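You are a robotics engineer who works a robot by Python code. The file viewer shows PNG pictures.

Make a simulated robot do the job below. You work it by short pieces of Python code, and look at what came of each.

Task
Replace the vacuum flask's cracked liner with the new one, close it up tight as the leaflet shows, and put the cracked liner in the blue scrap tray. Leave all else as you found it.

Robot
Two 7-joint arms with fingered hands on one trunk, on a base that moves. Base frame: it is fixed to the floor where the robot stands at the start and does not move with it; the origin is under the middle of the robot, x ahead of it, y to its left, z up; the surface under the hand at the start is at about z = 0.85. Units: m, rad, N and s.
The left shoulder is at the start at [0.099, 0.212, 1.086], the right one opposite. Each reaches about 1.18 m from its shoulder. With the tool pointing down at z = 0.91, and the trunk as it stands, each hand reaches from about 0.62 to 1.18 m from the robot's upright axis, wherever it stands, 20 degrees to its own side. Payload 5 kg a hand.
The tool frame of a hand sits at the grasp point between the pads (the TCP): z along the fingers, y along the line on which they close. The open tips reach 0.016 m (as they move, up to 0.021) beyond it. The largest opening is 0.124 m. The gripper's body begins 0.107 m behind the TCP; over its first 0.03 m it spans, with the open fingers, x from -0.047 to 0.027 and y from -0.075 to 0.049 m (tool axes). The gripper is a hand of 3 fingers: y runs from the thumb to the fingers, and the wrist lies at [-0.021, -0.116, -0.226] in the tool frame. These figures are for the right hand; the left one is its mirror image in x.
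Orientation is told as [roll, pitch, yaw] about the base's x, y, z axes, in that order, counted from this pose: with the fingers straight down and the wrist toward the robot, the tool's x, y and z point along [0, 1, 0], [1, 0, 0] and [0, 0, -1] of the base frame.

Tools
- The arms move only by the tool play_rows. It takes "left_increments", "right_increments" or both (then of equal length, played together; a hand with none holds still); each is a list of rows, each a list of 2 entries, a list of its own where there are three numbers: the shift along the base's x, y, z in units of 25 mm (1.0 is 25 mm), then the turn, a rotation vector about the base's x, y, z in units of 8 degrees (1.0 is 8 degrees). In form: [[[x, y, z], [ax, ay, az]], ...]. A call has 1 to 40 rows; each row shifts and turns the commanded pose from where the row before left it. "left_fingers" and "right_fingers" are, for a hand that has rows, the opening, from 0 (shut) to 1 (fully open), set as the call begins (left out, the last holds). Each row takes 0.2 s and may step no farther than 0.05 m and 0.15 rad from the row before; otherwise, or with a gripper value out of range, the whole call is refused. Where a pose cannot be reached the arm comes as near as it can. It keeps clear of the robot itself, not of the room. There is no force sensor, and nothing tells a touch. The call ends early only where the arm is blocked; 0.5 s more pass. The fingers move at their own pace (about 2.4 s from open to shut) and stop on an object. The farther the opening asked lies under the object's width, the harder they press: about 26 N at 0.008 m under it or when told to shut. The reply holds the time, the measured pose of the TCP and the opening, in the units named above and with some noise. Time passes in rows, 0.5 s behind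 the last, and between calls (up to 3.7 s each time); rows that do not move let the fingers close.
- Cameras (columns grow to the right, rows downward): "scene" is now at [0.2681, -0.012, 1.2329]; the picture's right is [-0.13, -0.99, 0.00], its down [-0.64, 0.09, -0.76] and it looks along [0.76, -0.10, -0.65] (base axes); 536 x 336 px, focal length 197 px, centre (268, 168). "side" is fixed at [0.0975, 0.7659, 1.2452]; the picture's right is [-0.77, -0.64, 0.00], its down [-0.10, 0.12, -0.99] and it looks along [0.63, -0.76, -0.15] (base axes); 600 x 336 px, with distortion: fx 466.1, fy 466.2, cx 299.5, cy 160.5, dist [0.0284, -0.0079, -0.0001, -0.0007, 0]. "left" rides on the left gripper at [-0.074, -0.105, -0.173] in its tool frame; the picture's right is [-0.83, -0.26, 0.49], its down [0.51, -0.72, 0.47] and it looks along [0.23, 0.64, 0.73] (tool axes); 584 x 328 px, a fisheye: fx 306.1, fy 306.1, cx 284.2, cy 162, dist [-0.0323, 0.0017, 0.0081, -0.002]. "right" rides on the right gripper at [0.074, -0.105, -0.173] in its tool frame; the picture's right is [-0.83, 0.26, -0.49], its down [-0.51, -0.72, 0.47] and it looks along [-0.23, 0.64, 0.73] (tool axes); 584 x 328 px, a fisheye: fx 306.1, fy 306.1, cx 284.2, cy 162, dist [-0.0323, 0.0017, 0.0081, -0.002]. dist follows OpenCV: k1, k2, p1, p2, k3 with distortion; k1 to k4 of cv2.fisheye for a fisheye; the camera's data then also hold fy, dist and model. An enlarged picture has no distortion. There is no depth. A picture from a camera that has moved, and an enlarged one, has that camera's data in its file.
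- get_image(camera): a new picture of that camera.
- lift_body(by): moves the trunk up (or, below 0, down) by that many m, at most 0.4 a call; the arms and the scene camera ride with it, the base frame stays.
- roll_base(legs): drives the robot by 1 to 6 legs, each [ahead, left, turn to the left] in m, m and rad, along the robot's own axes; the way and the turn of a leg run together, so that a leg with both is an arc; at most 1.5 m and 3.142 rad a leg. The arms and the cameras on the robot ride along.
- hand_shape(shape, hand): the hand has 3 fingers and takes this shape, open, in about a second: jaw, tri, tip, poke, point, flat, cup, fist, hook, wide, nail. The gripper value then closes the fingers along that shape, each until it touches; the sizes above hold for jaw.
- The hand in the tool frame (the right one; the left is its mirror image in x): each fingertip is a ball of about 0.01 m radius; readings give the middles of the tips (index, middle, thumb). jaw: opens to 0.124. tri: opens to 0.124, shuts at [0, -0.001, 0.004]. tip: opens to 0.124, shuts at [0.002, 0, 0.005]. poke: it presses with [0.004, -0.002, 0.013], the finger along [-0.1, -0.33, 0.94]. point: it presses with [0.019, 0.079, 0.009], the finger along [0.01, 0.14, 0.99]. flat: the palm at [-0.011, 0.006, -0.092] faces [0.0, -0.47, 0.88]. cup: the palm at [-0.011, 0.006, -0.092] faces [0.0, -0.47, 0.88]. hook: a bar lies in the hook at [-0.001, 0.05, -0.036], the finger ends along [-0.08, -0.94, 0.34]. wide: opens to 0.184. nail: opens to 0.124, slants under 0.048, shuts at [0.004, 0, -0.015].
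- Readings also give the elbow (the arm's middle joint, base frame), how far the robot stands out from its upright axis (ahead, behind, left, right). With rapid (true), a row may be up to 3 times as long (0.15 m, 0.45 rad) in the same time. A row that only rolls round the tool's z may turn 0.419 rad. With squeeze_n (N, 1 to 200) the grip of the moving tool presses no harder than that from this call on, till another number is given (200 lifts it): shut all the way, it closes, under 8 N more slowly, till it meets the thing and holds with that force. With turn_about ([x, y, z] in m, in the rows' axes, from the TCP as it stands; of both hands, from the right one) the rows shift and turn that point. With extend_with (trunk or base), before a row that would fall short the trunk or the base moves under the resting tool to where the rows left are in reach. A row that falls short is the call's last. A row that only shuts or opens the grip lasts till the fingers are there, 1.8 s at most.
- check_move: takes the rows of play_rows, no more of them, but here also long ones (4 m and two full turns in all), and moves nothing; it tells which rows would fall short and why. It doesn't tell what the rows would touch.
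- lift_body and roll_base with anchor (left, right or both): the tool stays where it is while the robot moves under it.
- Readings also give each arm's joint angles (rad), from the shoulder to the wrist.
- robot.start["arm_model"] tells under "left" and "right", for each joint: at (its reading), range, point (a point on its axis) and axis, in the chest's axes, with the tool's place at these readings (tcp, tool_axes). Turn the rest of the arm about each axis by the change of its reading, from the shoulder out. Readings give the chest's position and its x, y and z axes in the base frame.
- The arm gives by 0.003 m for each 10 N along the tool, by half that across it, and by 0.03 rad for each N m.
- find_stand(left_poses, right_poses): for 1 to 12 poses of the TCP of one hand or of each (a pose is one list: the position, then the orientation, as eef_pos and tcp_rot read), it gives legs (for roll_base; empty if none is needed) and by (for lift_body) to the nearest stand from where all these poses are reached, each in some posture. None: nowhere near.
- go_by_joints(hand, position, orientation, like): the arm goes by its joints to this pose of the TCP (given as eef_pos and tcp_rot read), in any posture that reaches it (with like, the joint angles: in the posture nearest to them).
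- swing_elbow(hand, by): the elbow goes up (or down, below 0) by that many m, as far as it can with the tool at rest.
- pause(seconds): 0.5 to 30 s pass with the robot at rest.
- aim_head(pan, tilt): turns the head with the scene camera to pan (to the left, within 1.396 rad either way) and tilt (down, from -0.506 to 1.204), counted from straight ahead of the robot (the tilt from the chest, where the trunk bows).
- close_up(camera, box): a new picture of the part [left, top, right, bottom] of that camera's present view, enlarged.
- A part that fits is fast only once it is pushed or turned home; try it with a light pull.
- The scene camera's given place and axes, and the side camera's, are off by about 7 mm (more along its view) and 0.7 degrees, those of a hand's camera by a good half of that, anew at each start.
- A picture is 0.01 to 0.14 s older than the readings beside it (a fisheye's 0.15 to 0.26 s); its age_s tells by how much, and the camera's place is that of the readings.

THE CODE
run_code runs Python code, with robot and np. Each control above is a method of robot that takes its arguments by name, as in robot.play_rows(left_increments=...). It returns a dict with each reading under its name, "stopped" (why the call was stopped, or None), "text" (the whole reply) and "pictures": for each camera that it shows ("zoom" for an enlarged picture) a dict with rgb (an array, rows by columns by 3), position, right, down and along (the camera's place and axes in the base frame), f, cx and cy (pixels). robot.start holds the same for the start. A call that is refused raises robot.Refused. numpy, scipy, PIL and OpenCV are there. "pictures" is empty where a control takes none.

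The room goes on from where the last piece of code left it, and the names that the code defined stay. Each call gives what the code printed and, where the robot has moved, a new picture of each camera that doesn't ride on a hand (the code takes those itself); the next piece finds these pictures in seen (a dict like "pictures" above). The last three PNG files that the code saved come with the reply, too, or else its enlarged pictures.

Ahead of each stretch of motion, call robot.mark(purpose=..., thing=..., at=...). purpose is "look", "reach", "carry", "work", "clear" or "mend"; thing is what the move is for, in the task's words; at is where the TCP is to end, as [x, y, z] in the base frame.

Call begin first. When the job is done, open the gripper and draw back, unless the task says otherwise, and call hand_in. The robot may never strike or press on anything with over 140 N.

Request:
begin()

```text
The code runs in /workdir/runs/start0.
time: 0.0
left_eef_pos: [0.6747, 0.4359, 1.2086]
left_tcp_rot: [0.001, 0.001, -0.001]
left_opening: 0.1236
left_shape: jaw
left_fingertips: [[-0.0088, 0.0712, 0.0046], [0.0156, 0.0708, 0.0052], [0.0001, -0.072, 0.0019]]
left_joint angles: [0.489, 2.065, 0.543, 1.806, 1.85, -1.206, 0.494]
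left_elbow: [0.1648, 0.6262, 1.3236]
right_eef_pos: [0.6415, -0.2638, 1.2805]
right_tcp_rot: [0.001, -0.001, 0.001]
right_opening: 0.1236
right_shape: jaw
right_fingertips: [[0.0093, 0.0714, 0.004], [-0.0156, 0.0719, 0.0055], [-0.0002, -0.0725, 0.0017]]
right_joint angles: [0.504, 2.34, 0.66, 1.874, -1.119, 1.187, -2.405]
right_elbow: [0.1716, -0.5381, 1.4305]
trunk travel left (down, up): [-0.275, 0.288]
robot x, y, heading: [-0.0012, 0.0014, -0.001]
stands out: [0.77, 0.297, 0.717, 0.637]
chest position: [0.0827, 0.0004, 1.0985]
chest axes: [[0.8074, 0.0, -0.59], [0.0, 1.0, 0.0], [0.59, 0.0, 0.8074]]
head pan, tilt: [-0.133, 0.703]
at 0 s; pictures: scene, side
```

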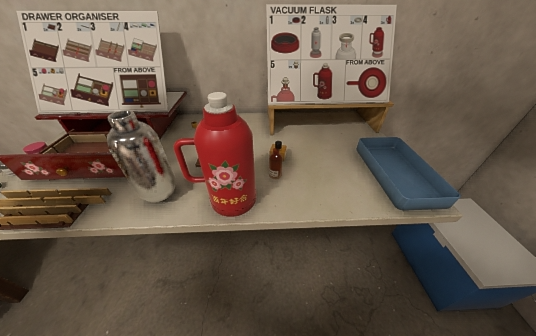

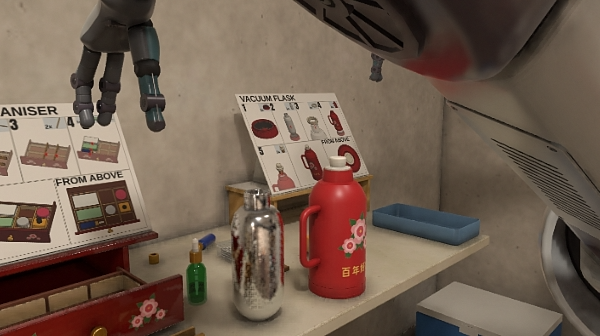

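```python
import numpy as np, cv2
from PIL import Image
def save(p,name): Image.fromarray(p['rgb']).save(name)
r=robot.close_up(camera='scene',box=[260,0,404,108]); print(r['text']); save(r['pictures']['zoom'],'a.png')
print({k:v for k,v in r['pictures']['zoom'].items() if k!='rgb'})
r=robot.close_up(camera='scene',box=[90,80,310,225]); save(r['pictures']['zoom'],'b.png')
r=robot.close_up(camera='side',box=[170,140,410,336]); save(r['pictures']['zoom'],'c.png')
print(robot.start.keys())
print(robot.start['arm_model'])
```

```text
3.11 times; it has an f, cx and cy of its own
{'position': array([ 0.2681, -0.012 ,  1.2329]), 'right': array([-0.1324, -0.9912,  0.    ]), 'down': array([-0.6408,  0.0856, -0.7629]), 'along': array([ 0.7562, -0.101 , -0.6465]), 'f': 613.0, 'cx': 68.9, 'cy': 522.7, 'age_s': 0.02}
dict_keys(['stopped', 'text', 'time', 'left_eef_pos', 'left_tcp_rot', 'left_opening', 'left_shape', 'left_fingertips', 'left_joint angles', 'left_elbow', 'right_eef_pos', 'right_tcp_rot', 'right_opening', 'right_shape', 'right_fingertips', 'right_joint angles', 'right_elbow', 'trunk travel left (down, up)', 'robot x, y, heading', 'stands out', 'chest position', 'chest axes', 'head pan, tilt', 'pictures', 'arm_model'])
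{'left': {'at': [0.48852, 2.06472, 0.54192, 1.80589, 1.85075, -1.20532, 0.49393], 'range': [[-1.15192, 2.96706], [-0.40143, 2.56563], [-2.56563, 2.56563], [0.03491, 2.51327], [-2.86234, 2.86234], [-2.00713, 2.00713], [-3.00197, 3.00197]], 'point': [[0.02, 0.1279, 0.0], [0.02, 0.2117, 0.0], [-0.0119, 0.3381, 0.0601], [-0.0669, 0.6242, 0.2291], [0.0118, 0.5903, 0.347], [0.1861, 0.4573, 0.5523], [0.2387, 0.4573, 0.5364]], 'axis': [[0.0, -1.0, 0.0], [0.883, 0.0, 0.4693], [0.2225, -0.8805, -0.4186], [0.8095, 0.4061, -0.424], [-0.5802, 0.4429, -0.6835], [-0.1374, -0.8804, -0.4539], [-0.9572, 0.0, 0.2896]], 'slides': [False, False, False, False, False, False, False], 'tcp': [0.4126, 0.436, 0.4386], 'tool_axes': [[0.0001, 1.0, 0.0], [0.8073, -0.0001, 0.5901], [0.5901, 0.0, -0.8073]]}, 'right': {'at': [0.5037, 2.34049, 0.66008, 1.87518, -1.11963, 1.18595, -2.40559], 'range': [[-1.15192, 2.96706], [-0.40143, 2.56563], [-2.56563, 2.56563], [0.03491, 2.51327], [-2.86234, 2.86234], [-2.00713, 2.00713], [-3.00197, 3.00197]], 'point': [[0.02, -0.128, 0.0], [0.02, -0.2117, 0.0], [-0.0282, -0.3148, 0.0875], [-0.1235, -0.5399, 0.3191], [-0.051, -0.472, 0.4258], [0.1166, -0.2851, 0.5907], [0.1692, -0.2851, 0.5747]], 'axis': [[0.0, -1.0, 0.0], [-0.8758, 0.0, -0.4826], [-0.3359, -0.7181, 0.6095], [-0.8108, 0.5498, 0.2009], [0.558, 0.6224, 0.5489], [-0.1945, 0.7411, -0.6426], [0.9572, 0.0003, -0.2894]], 'slides': [False, False, False, False, False, False, False], 'tcp': [0.3431, -0.2637, 0.477], 'tool_axes': [[-0.0003, 1.0, 0.0], [0.8072, 0.0002, 0.5903], [0.5903, 0.0002, -0.8072]]}}
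at 0 s; pictures: a.png, b.png, c.png
```

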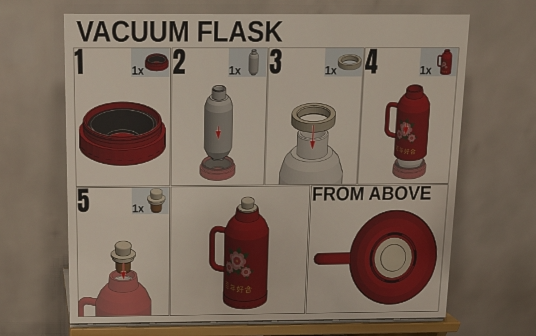

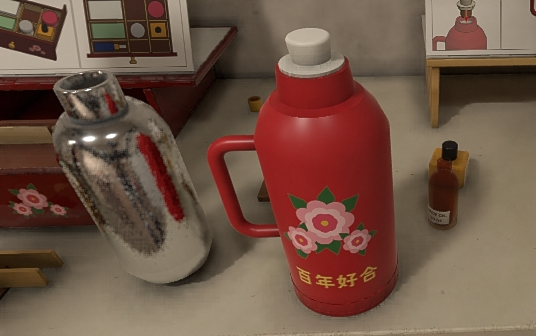

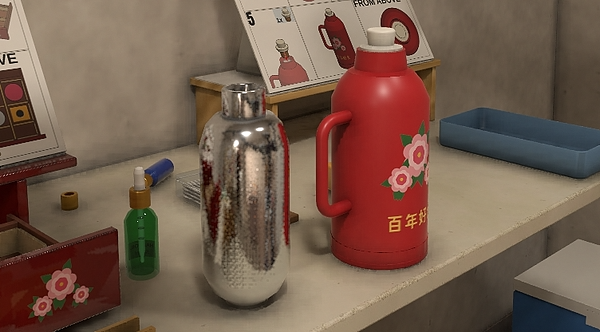

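```python
def zoom(cam,box,name=None,up=1):
    r=robot.close_up(camera=cam,box=list(box)); p=r['pictures']['zoom']
    if name:
        im=Image.fromarray(p['rgb'])
        if up!=1: im=im.resize((int(im.width*up),int(im.height*up)),Image.LANCZOS)
        im.save(name)
    return p
zoom('scene',[266,10,340,58],'a.png',2)
zoom('scene',[326,10,400,58],'b.png',2)
zoom('scene',[266,55,346,105],'c.png',2)
```

```text
at 0 s; pictures: a.png, b.png, c.png
```

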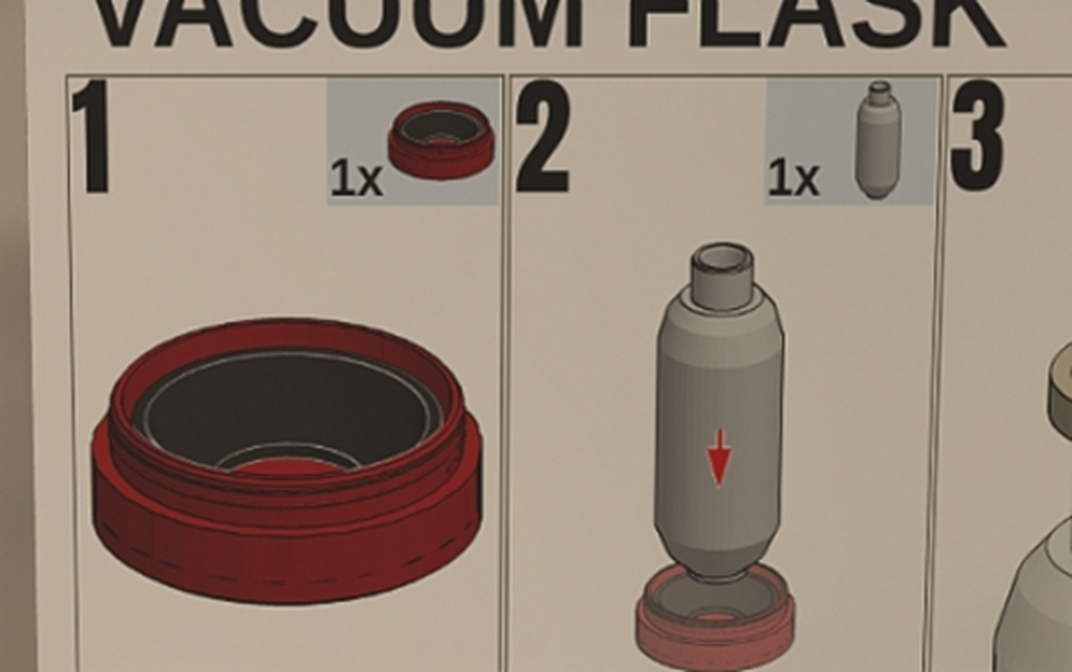

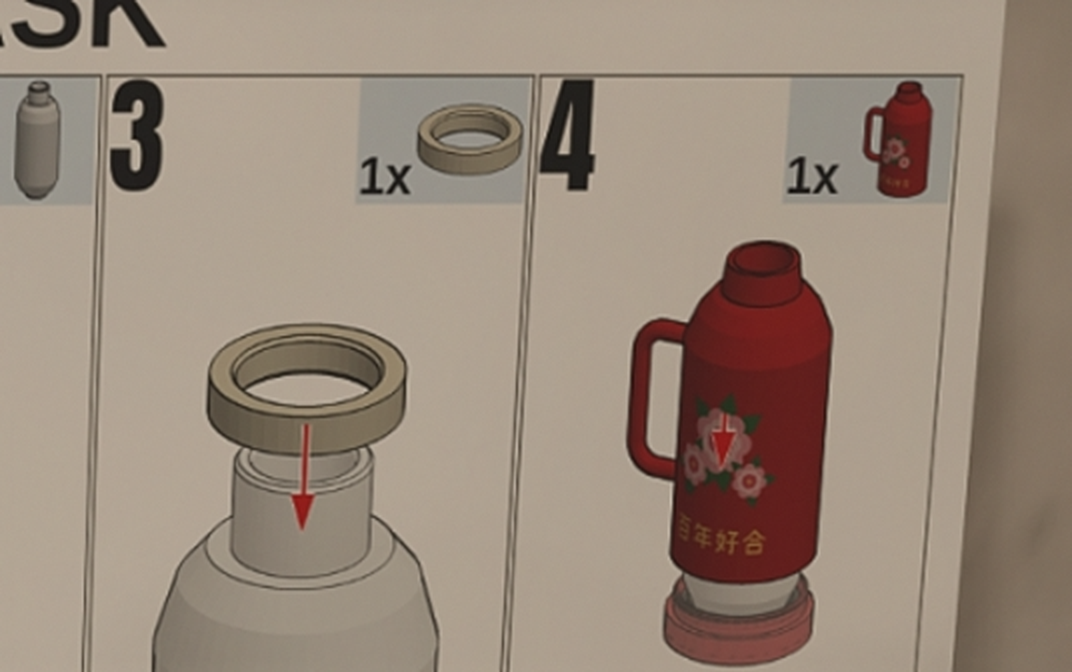

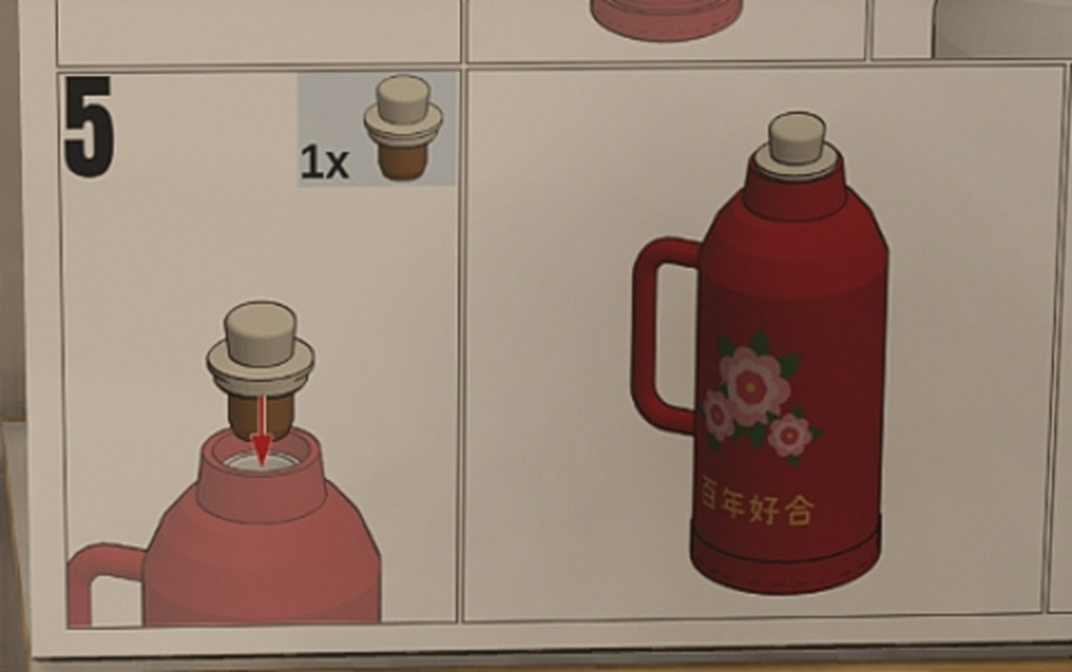

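```python
zoom('scene',[276,72,302,102],'a.png',2)
zoom('side',[295,255,375,305],'b.png',2)
zoom('side',[300,145,380,195],'c.png',2)
```

```text
at 0 s; pictures: a.png, b.png, c.png
```

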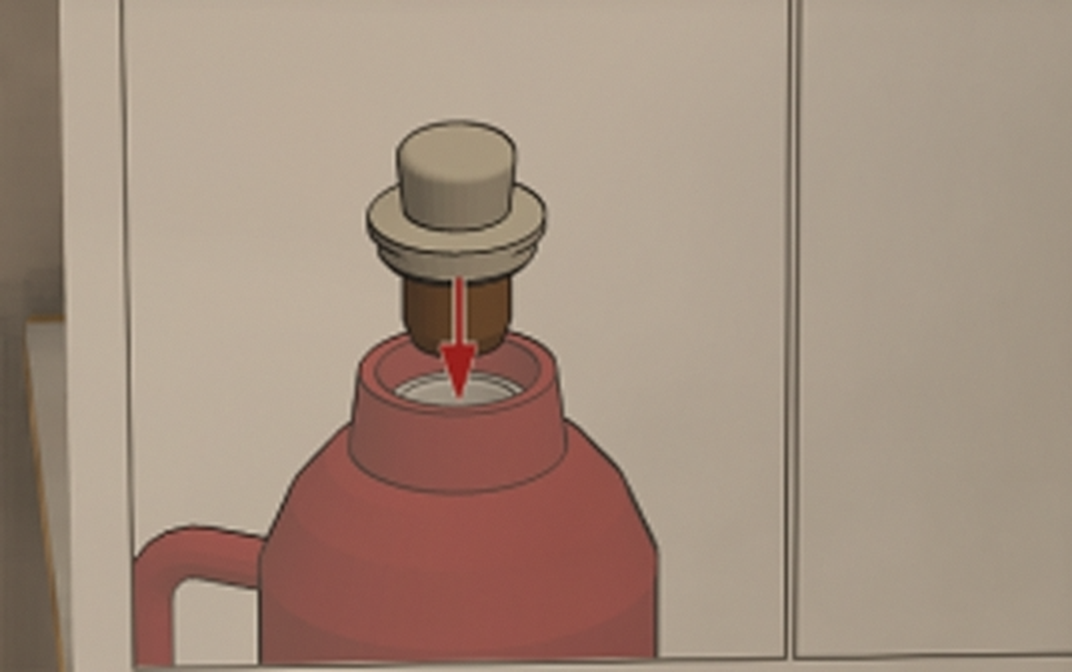

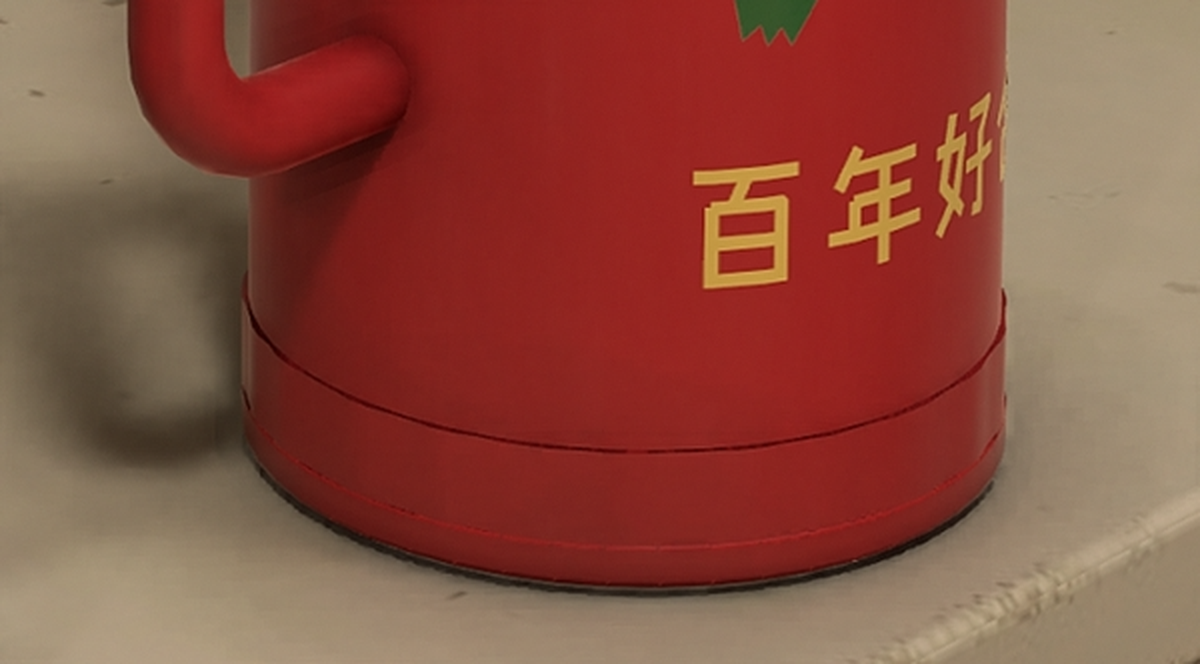

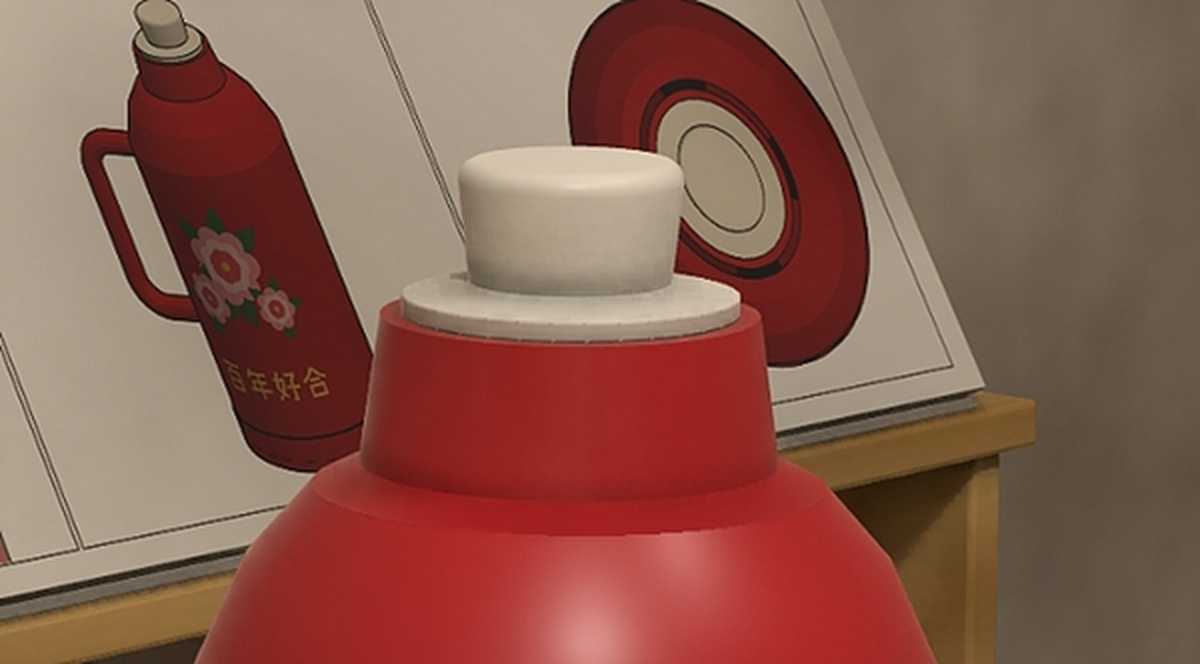

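```python
def img(cam,name=None,up=1):
    r=robot.get_image(camera=cam); p=r['pictures'][cam]
    if name:
        im=Image.fromarray(p['rgb'])
        if up!=1: im=im.resize((int(im.width*up),int(im.height*up)),Image.LANCZOS)
        im.save(name)
    return p
pl0=img('left','a.png',2); pr0=img('right','b.png',2); ps0=img('scene','c.png',2); pd0=img('side')
for p in (pl0,pr0,ps0,pd0): print({k:v for k,v in p.items() if k!='rgb'})
```

```text
{'position': array([0.57  , 0.3623, 1.3813]), 'right': array([-0.2613, -0.8309, -0.4912]), 'down': array([-0.7222,  0.5059, -0.4716]), 'along': array([ 0.6404,  0.2316, -0.7323]), 'f': 306.1, 'cx': 284.2, 'cy': 162.0, 'fy': 306.1, 'dist': array([-0.0323,  0.0017,  0.0081, -0.002 ]), 'model': 'fisheye', 'age_s': 0.2}
{'position': array([ 0.5371, -0.1915,  1.4539]), 'right': array([ 0.2604, -0.831 ,  0.4915]), 'down': array([-0.7216, -0.5057, -0.4728]), 'along': array([ 0.6414, -0.2316, -0.7314]), 'f': 306.1, 'cx': 284.2, 'cy': 162.0, 'fy': 306.1, 'dist': array([-0.0323,  0.0017,  0.0081, -0.002 ]), 'model': 'fisheye', 'age_s': 0.197}
{'position': array([ 0.2681, -0.012 ,  1.2329]), 'right': array([-0.1324, -0.9912,  0.    ]), 'down': array([-0.6408,  0.0856, -0.7629]), 'along': array([ 0.7562, -0.101 , -0.6465]), 'f': 197.0, 'cx': 268.0, 'cy': 168.0, 'age_s': 0.02}
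{'position': array([0.0975, 0.7659, 1.2452]), 'right': array([-0.7688, -0.6395,  0.    ]), 'down': array([-0.0984,  0.1183, -0.9881]), 'along': array([ 0.6319, -0.7597, -0.1539]), 'f': 466.1, 'cx': 299.5, 'cy': 160.5, 'fy': 466.2, 'dist': array([ 0.0284, -0.0079, -0.0001, -0.0007,  0.    ]), 'model': 'radial', 'age_s': 0.044}
at 0 s; pictures: a.png, b.png, c.png
```

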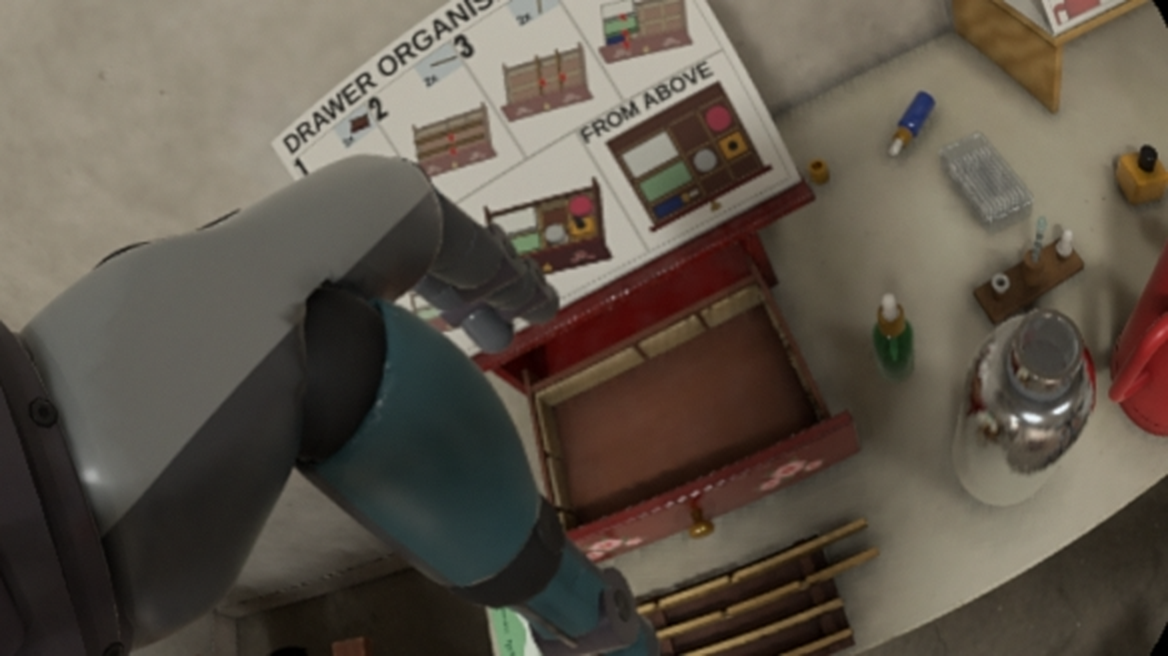

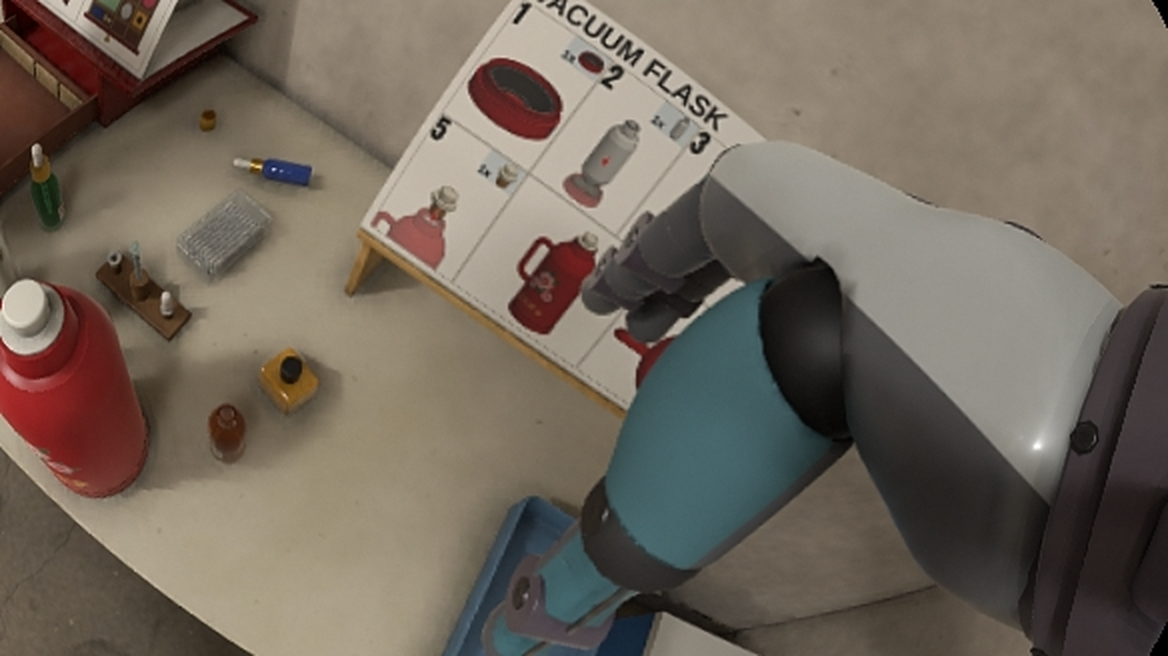

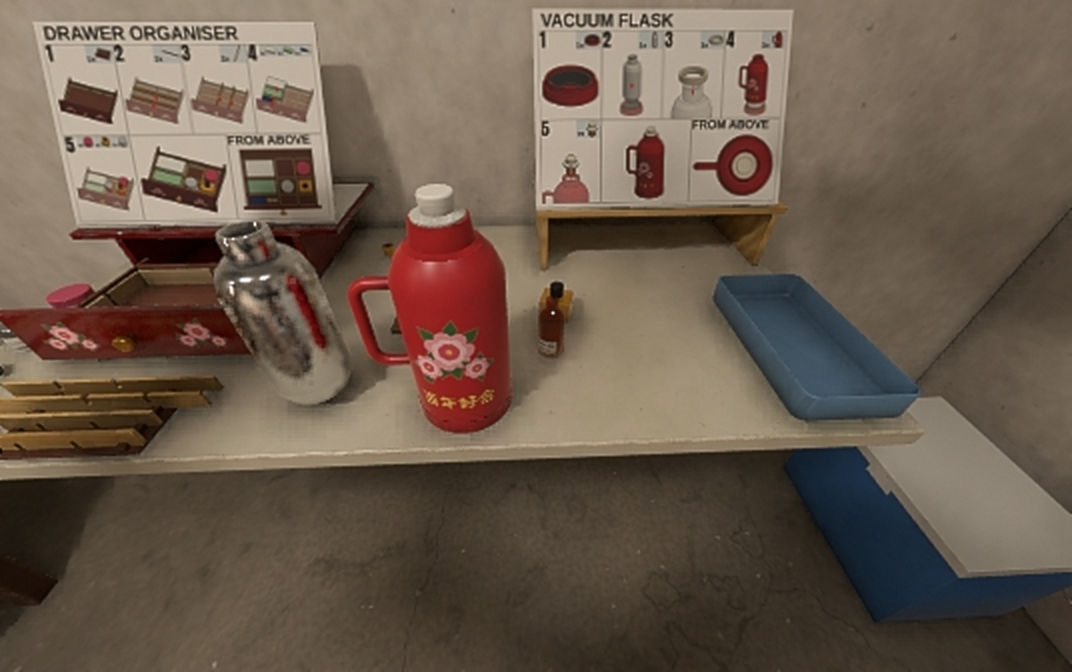

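```python
from scipy.spatial.transform import Rotation as Rot
from scipy.optimize import least_squares
def ray(p,u,v):
    fy=p.get('fy',p['f'])
    if p.get('model')=='fisheye':
        K=np.array([[p['f'],0,p['cx']],[0,fy,p['cy']],[0,0,1.]])
        xy=cv2.fisheye.undistortPoints(np.array([[[u,v]]],float),K,np.array(p['dist'],float))[0,0]
    elif p.get('model')=='radial':
        K=np.array([[p['f'],0,p['cx']],[0,fy,p['cy']],[0,0,1.]])
        xy=cv2.undistortPoints(np.array([[[u,v]]],float),K,np.array(p['dist'],float))[0,0]
    else: xy=[(u-p['cx'])/p['f'],(v-p['cy'])/fy]
    d=np.array(p['right'])*xy[0]+np.array(p['down'])*xy[1]+np.array(p['along'])
    return np.array(p['position']),d/np.linalg.norm(d)
def proj(p,X):
    X=np.atleast_2d(np.array(X,float))-np.array(p['position'])
    c=np.stack([X@p['right'],X@p['down'],X@p['along']],1)
    fy=p.get('fy',p['f'])
    if p.get('model')=='fisheye':
        r=np.hypot(c[:,0],c[:,1]); th=np.arctan2(r,c[:,2]); k=p['dist']
        td=th*(1+k[0]*th**2+k[1]*th**4+k[2]*th**6+k[3]*th**8)
        x=c[:,0]/np.maximum(r,1e-9)*td; y=c[:,1]/np.maximum(r,1e-9)*td
    else:
        x=c[:,0]/c[:,2]; y=c[:,1]/c[:,2]
        if p.get('model')=='radial':
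            k=p['dist']; r2=x*x+y*y; s=1+k[0]*r2+k[1]*r2*r2+k[4]*r2**3
            x,y=x*s+2*k[2]*x*y+k[3]*(r2+2*x*x), y*s+k[2]*(r2+2*y*y)+2*k[3]*x*y
    return np.stack([x*p['f']+p['cx'],y*fy+p['cy']],1)
def onz(p,u,v,z):
    o,d=ray(p,u,v); return o+d*(z-o[2])/d[2]
def tri(obs):
    A=np.zeros((3,3));b=np.zeros(3);rs=[]
    for p,u,v in obs:
        o,d=ray(p,u,v); M=np.eye(3)-np.outer(d,d);A+=M;b+=M@o;rs.append((o,d,M))
    X=np.linalg.solve(A,b)
    return X,[round(float(np.linalg.norm(M@(X-o))),4) for o,d,M in rs]
z1=zoom('scene',[150,85,310,220],'a.png',2)
z2=zoom('side',[220,145,420,330],'b.png',2)
z3=zoom('right',[0,110,150,260],'c.png',2)
for p in (z1,z2,z3): print(p['rgb'].shape,{k:v for k,v in p.items() if k!='rgb'})
```

```text
(336, 536, 3) {'position': array([ 0.2681, -0.012 ,  1.2329]), 'right': array([-0.1324, -0.9912,  0.    ]), 'down': array([-0.6408,  0.0856, -0.7629]), 'along': array([ 0.7562, -0.101 , -0.6465]), 'f': 490.4, 'cx': 362.6, 'cy': 206.6, 'age_s': 0.02}
(332, 600, 3) {'position': array([0.0975, 0.7659, 1.2452]), 'right': array([-0.7688, -0.6395,  0.    ]), 'down': array([-0.0984,  0.1183, -0.9881]), 'along': array([ 0.6319, -0.7597, -0.1539]), 'f': 839.0, 'cx': 263.0, 'cy': 27.8, 'age_s': 0.044}
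(584, 584, 3) {'position': array([ 0.5371, -0.1915,  1.4539]), 'right': array([ 0.2604, -0.831 ,  0.4915]), 'down': array([-0.7216, -0.5057, -0.4728]), 'along': array([ 0.6414, -0.2316, -0.7314]), 'f': 571.5, 'cx': 854.2, 'cy': 219.0, 'age_s': 0.197}
at 0 s; pictures: a.png, b.png, c.png
```

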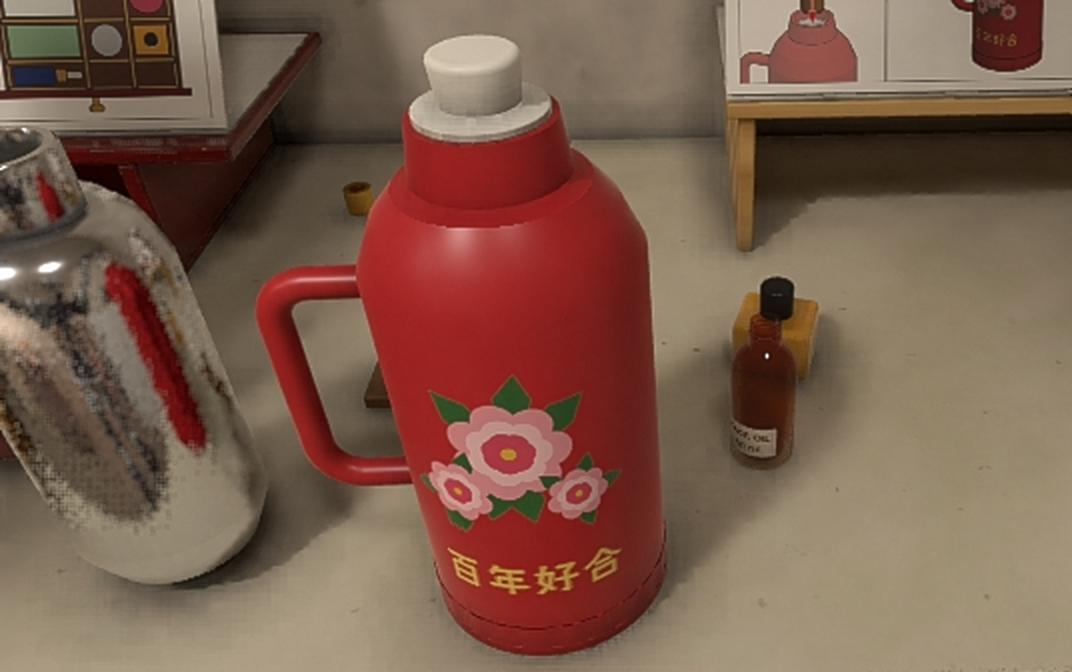

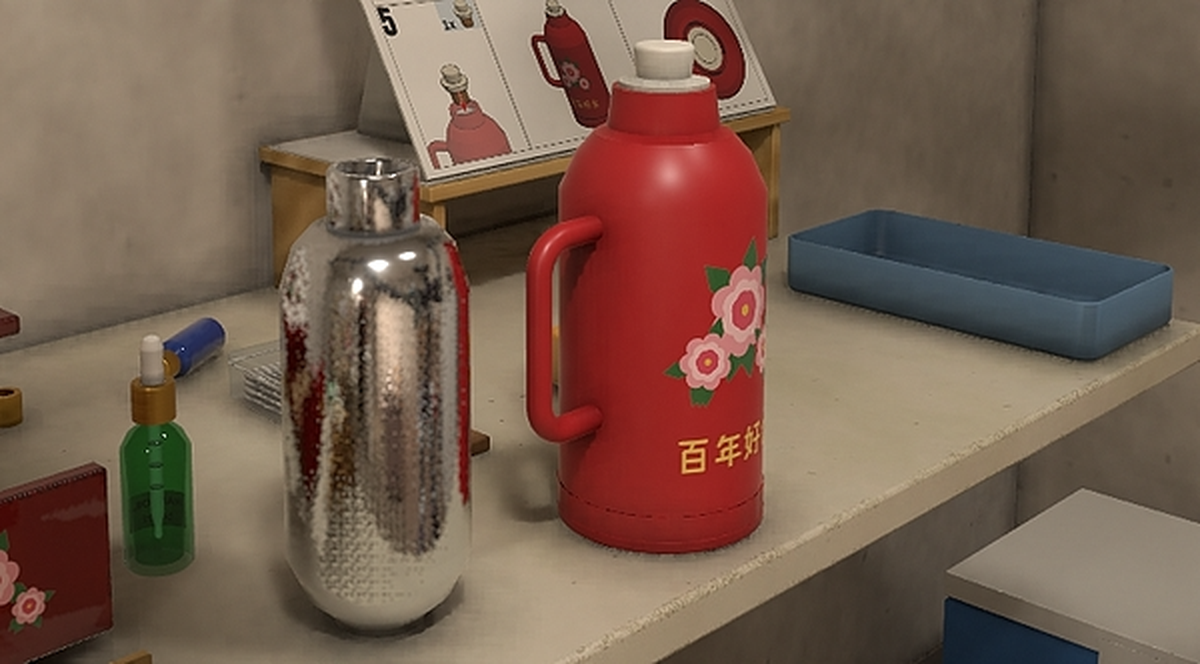

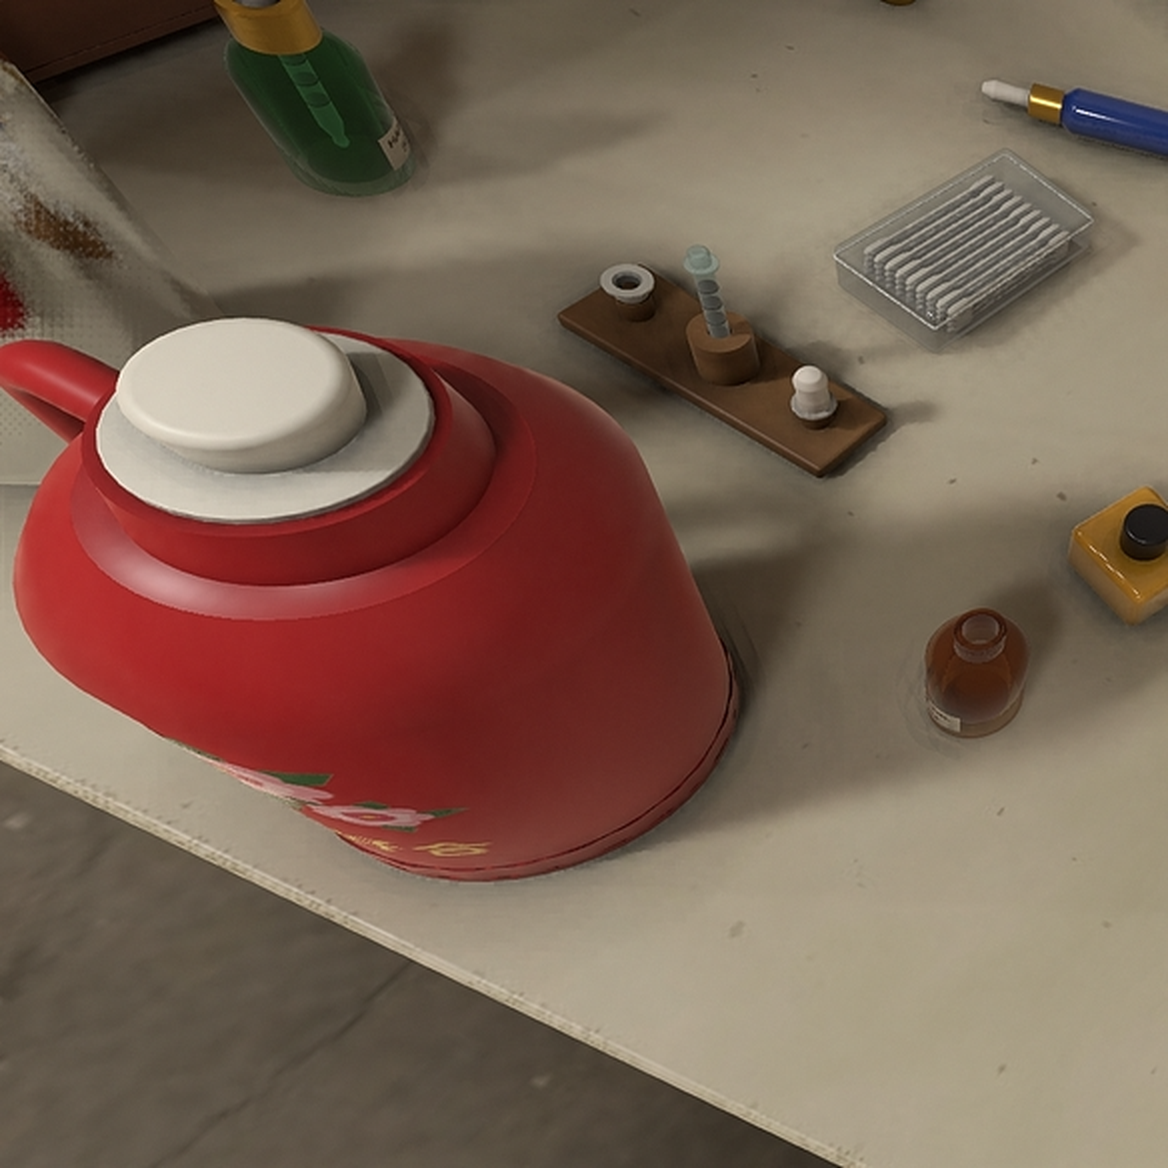

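```python
z4=zoom('left',[420,90,584,260],'a.png',2)
def h(*a): return [(x-0.5)/2 for x in a]
print('stopper top',tri([(z1,*h(471,54)),(z2,*h(664,46)),(z3,*h(234,379))]))
print('pair',tri([(z1,*h(471,54)),(z2,*h(664,46))]),tri([(z1,*h(471,54)),(z3,*h(234,379))]),tri([(z2,*h(664,46)),(z3,*h(234,379))]))
print('flower',tri([(z1,*h(508,454)),(z2,*h(745,310))]))
print('flower2',tri([(z1,*h(458,491)),(z2,*h(708,362))]))
print('oil top',tri([(z1,*h(765,319)),(z3,*h(980,628))]))
print('black cap',tri([(z1,*h(777,285)),(z3,*h(1146,526))]))
```

```text
stopper top (array([0.61969233, 0.02882162, 1.10995976]), [0.0032, 0.0048, 0.0053])
pair (array([0.61278638, 0.0300288 , 1.11050471]), [0.0008, 0.0008]) (array([0.62592676, 0.03246608, 1.10557666]), [0.001, 0.001]) (array([0.62058343, 0.0260453 , 1.11228941]), [0.0044, 0.0044])
flower (array([0.55573314, 0.03441818, 0.97617236]), [0.0, 0.0])
flower2 (array([0.56285244, 0.05804115, 0.95225648]), [0.0001, 0.0001])
oil top (array([ 0.70397958, -0.09129326,  0.92603376]), [0.0006, 0.0006])
black cap (array([ 0.79277579, -0.11454205,  0.88931129]), [0.0008, 0.0008])
at 0 s; pictures: a.png
```

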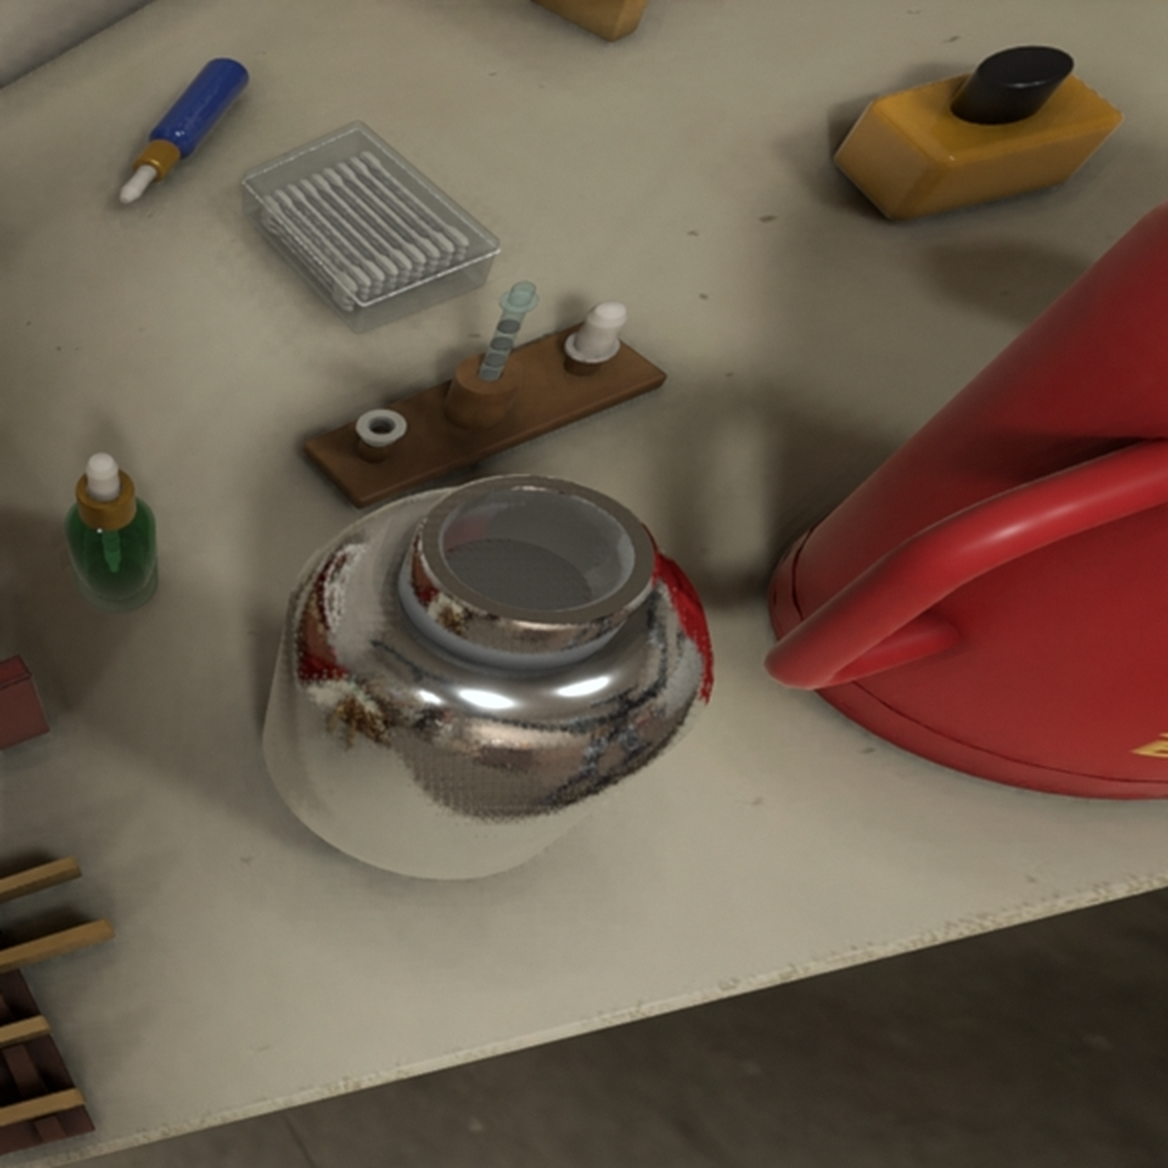

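```python
z5=zoom('scene',[330,120,480,215],'a.png',2)
z6=zoom('side',[360,190,500,260],'b.png',2)
z7=zoom('right',[160,0,400,240],'c.png',2)
```

```text
at 0 s; pictures: a.png, b.png, c.png
```

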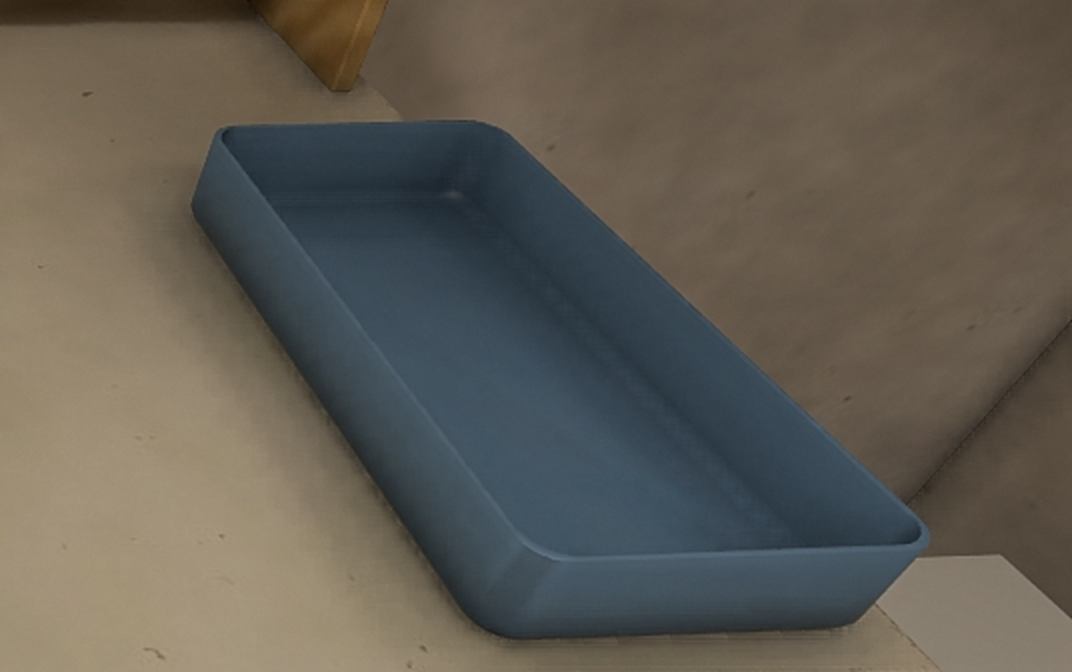

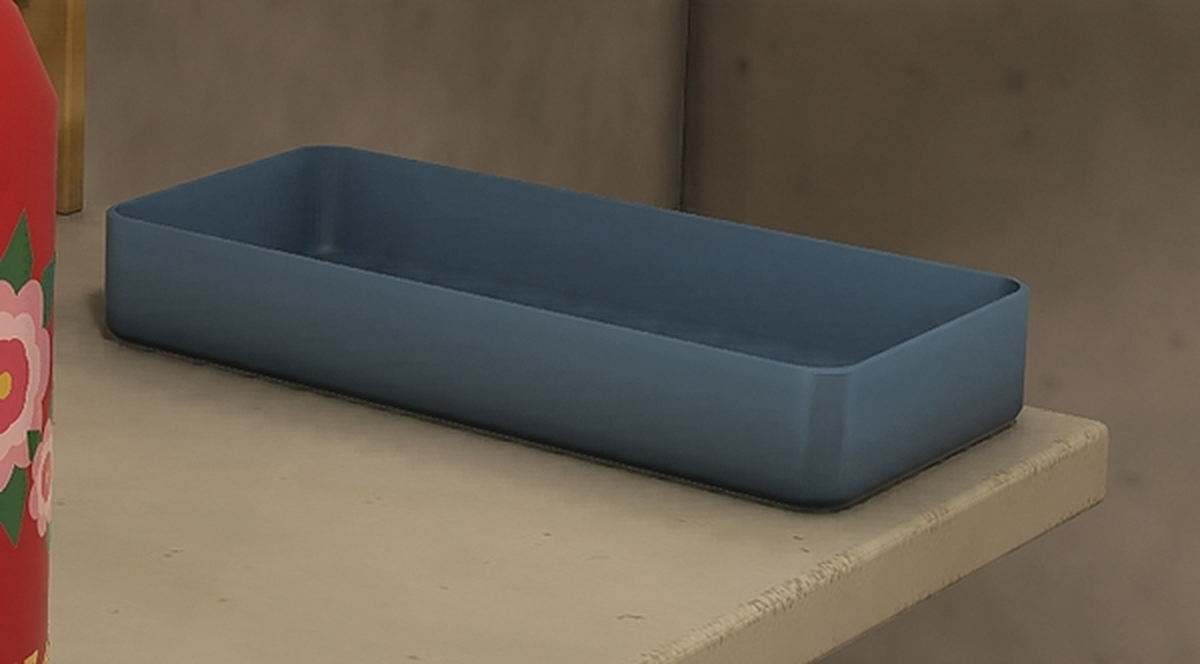

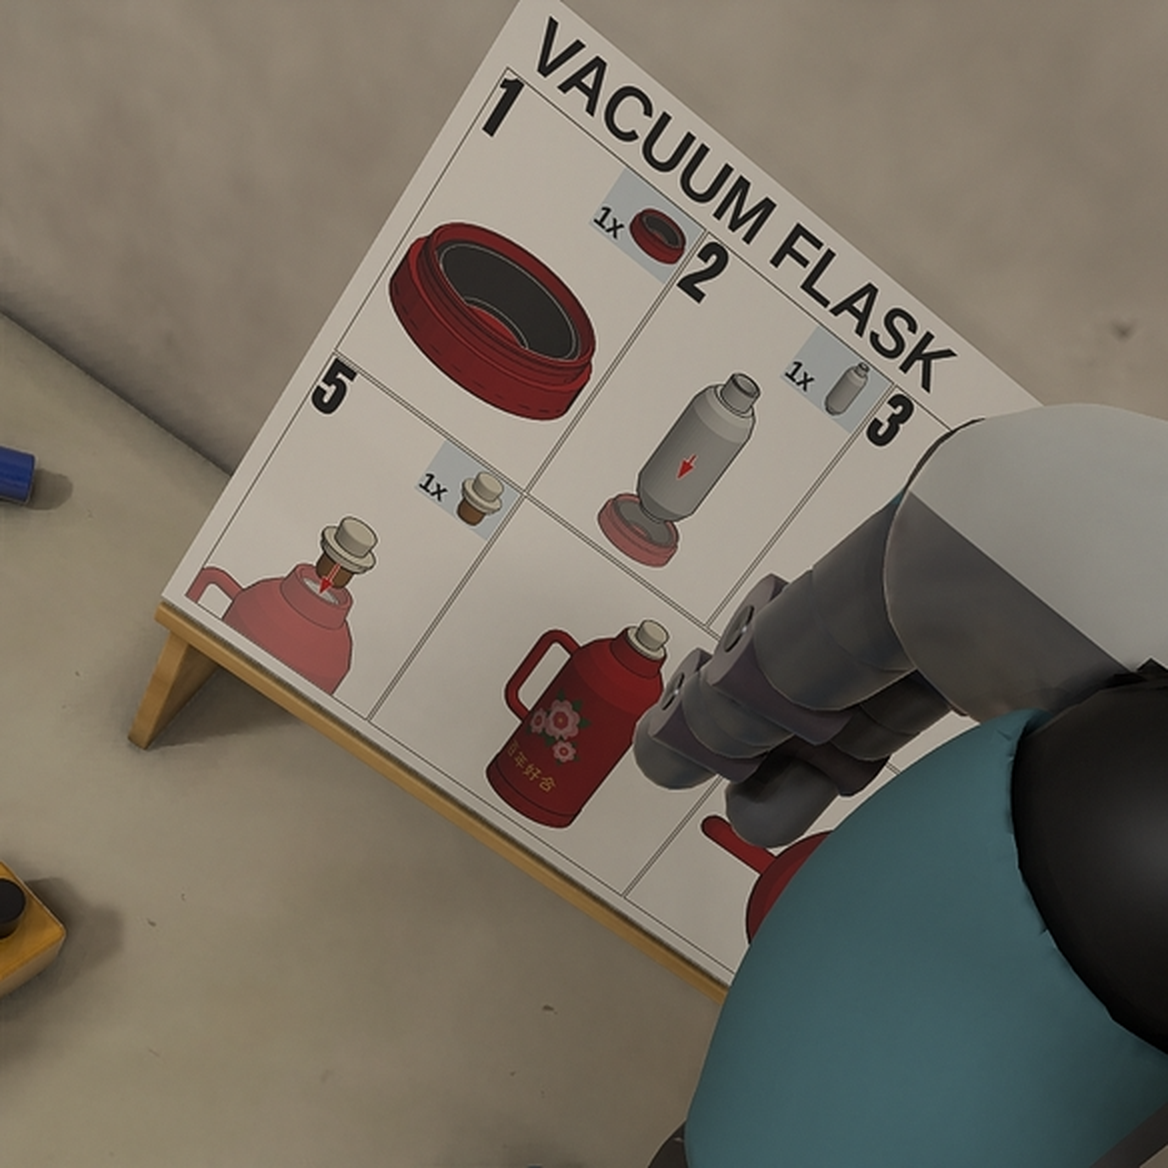

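```python
z8=zoom('scene',[10,90,200,210],'a.png',2)
z9=zoom('side',[0,180,260,336],'b.png',2)
z10=zoom('left',[230,20,460,300],'c.png',2)
```

```text
at 0 s; pictures: a.png, b.png, c.png
```

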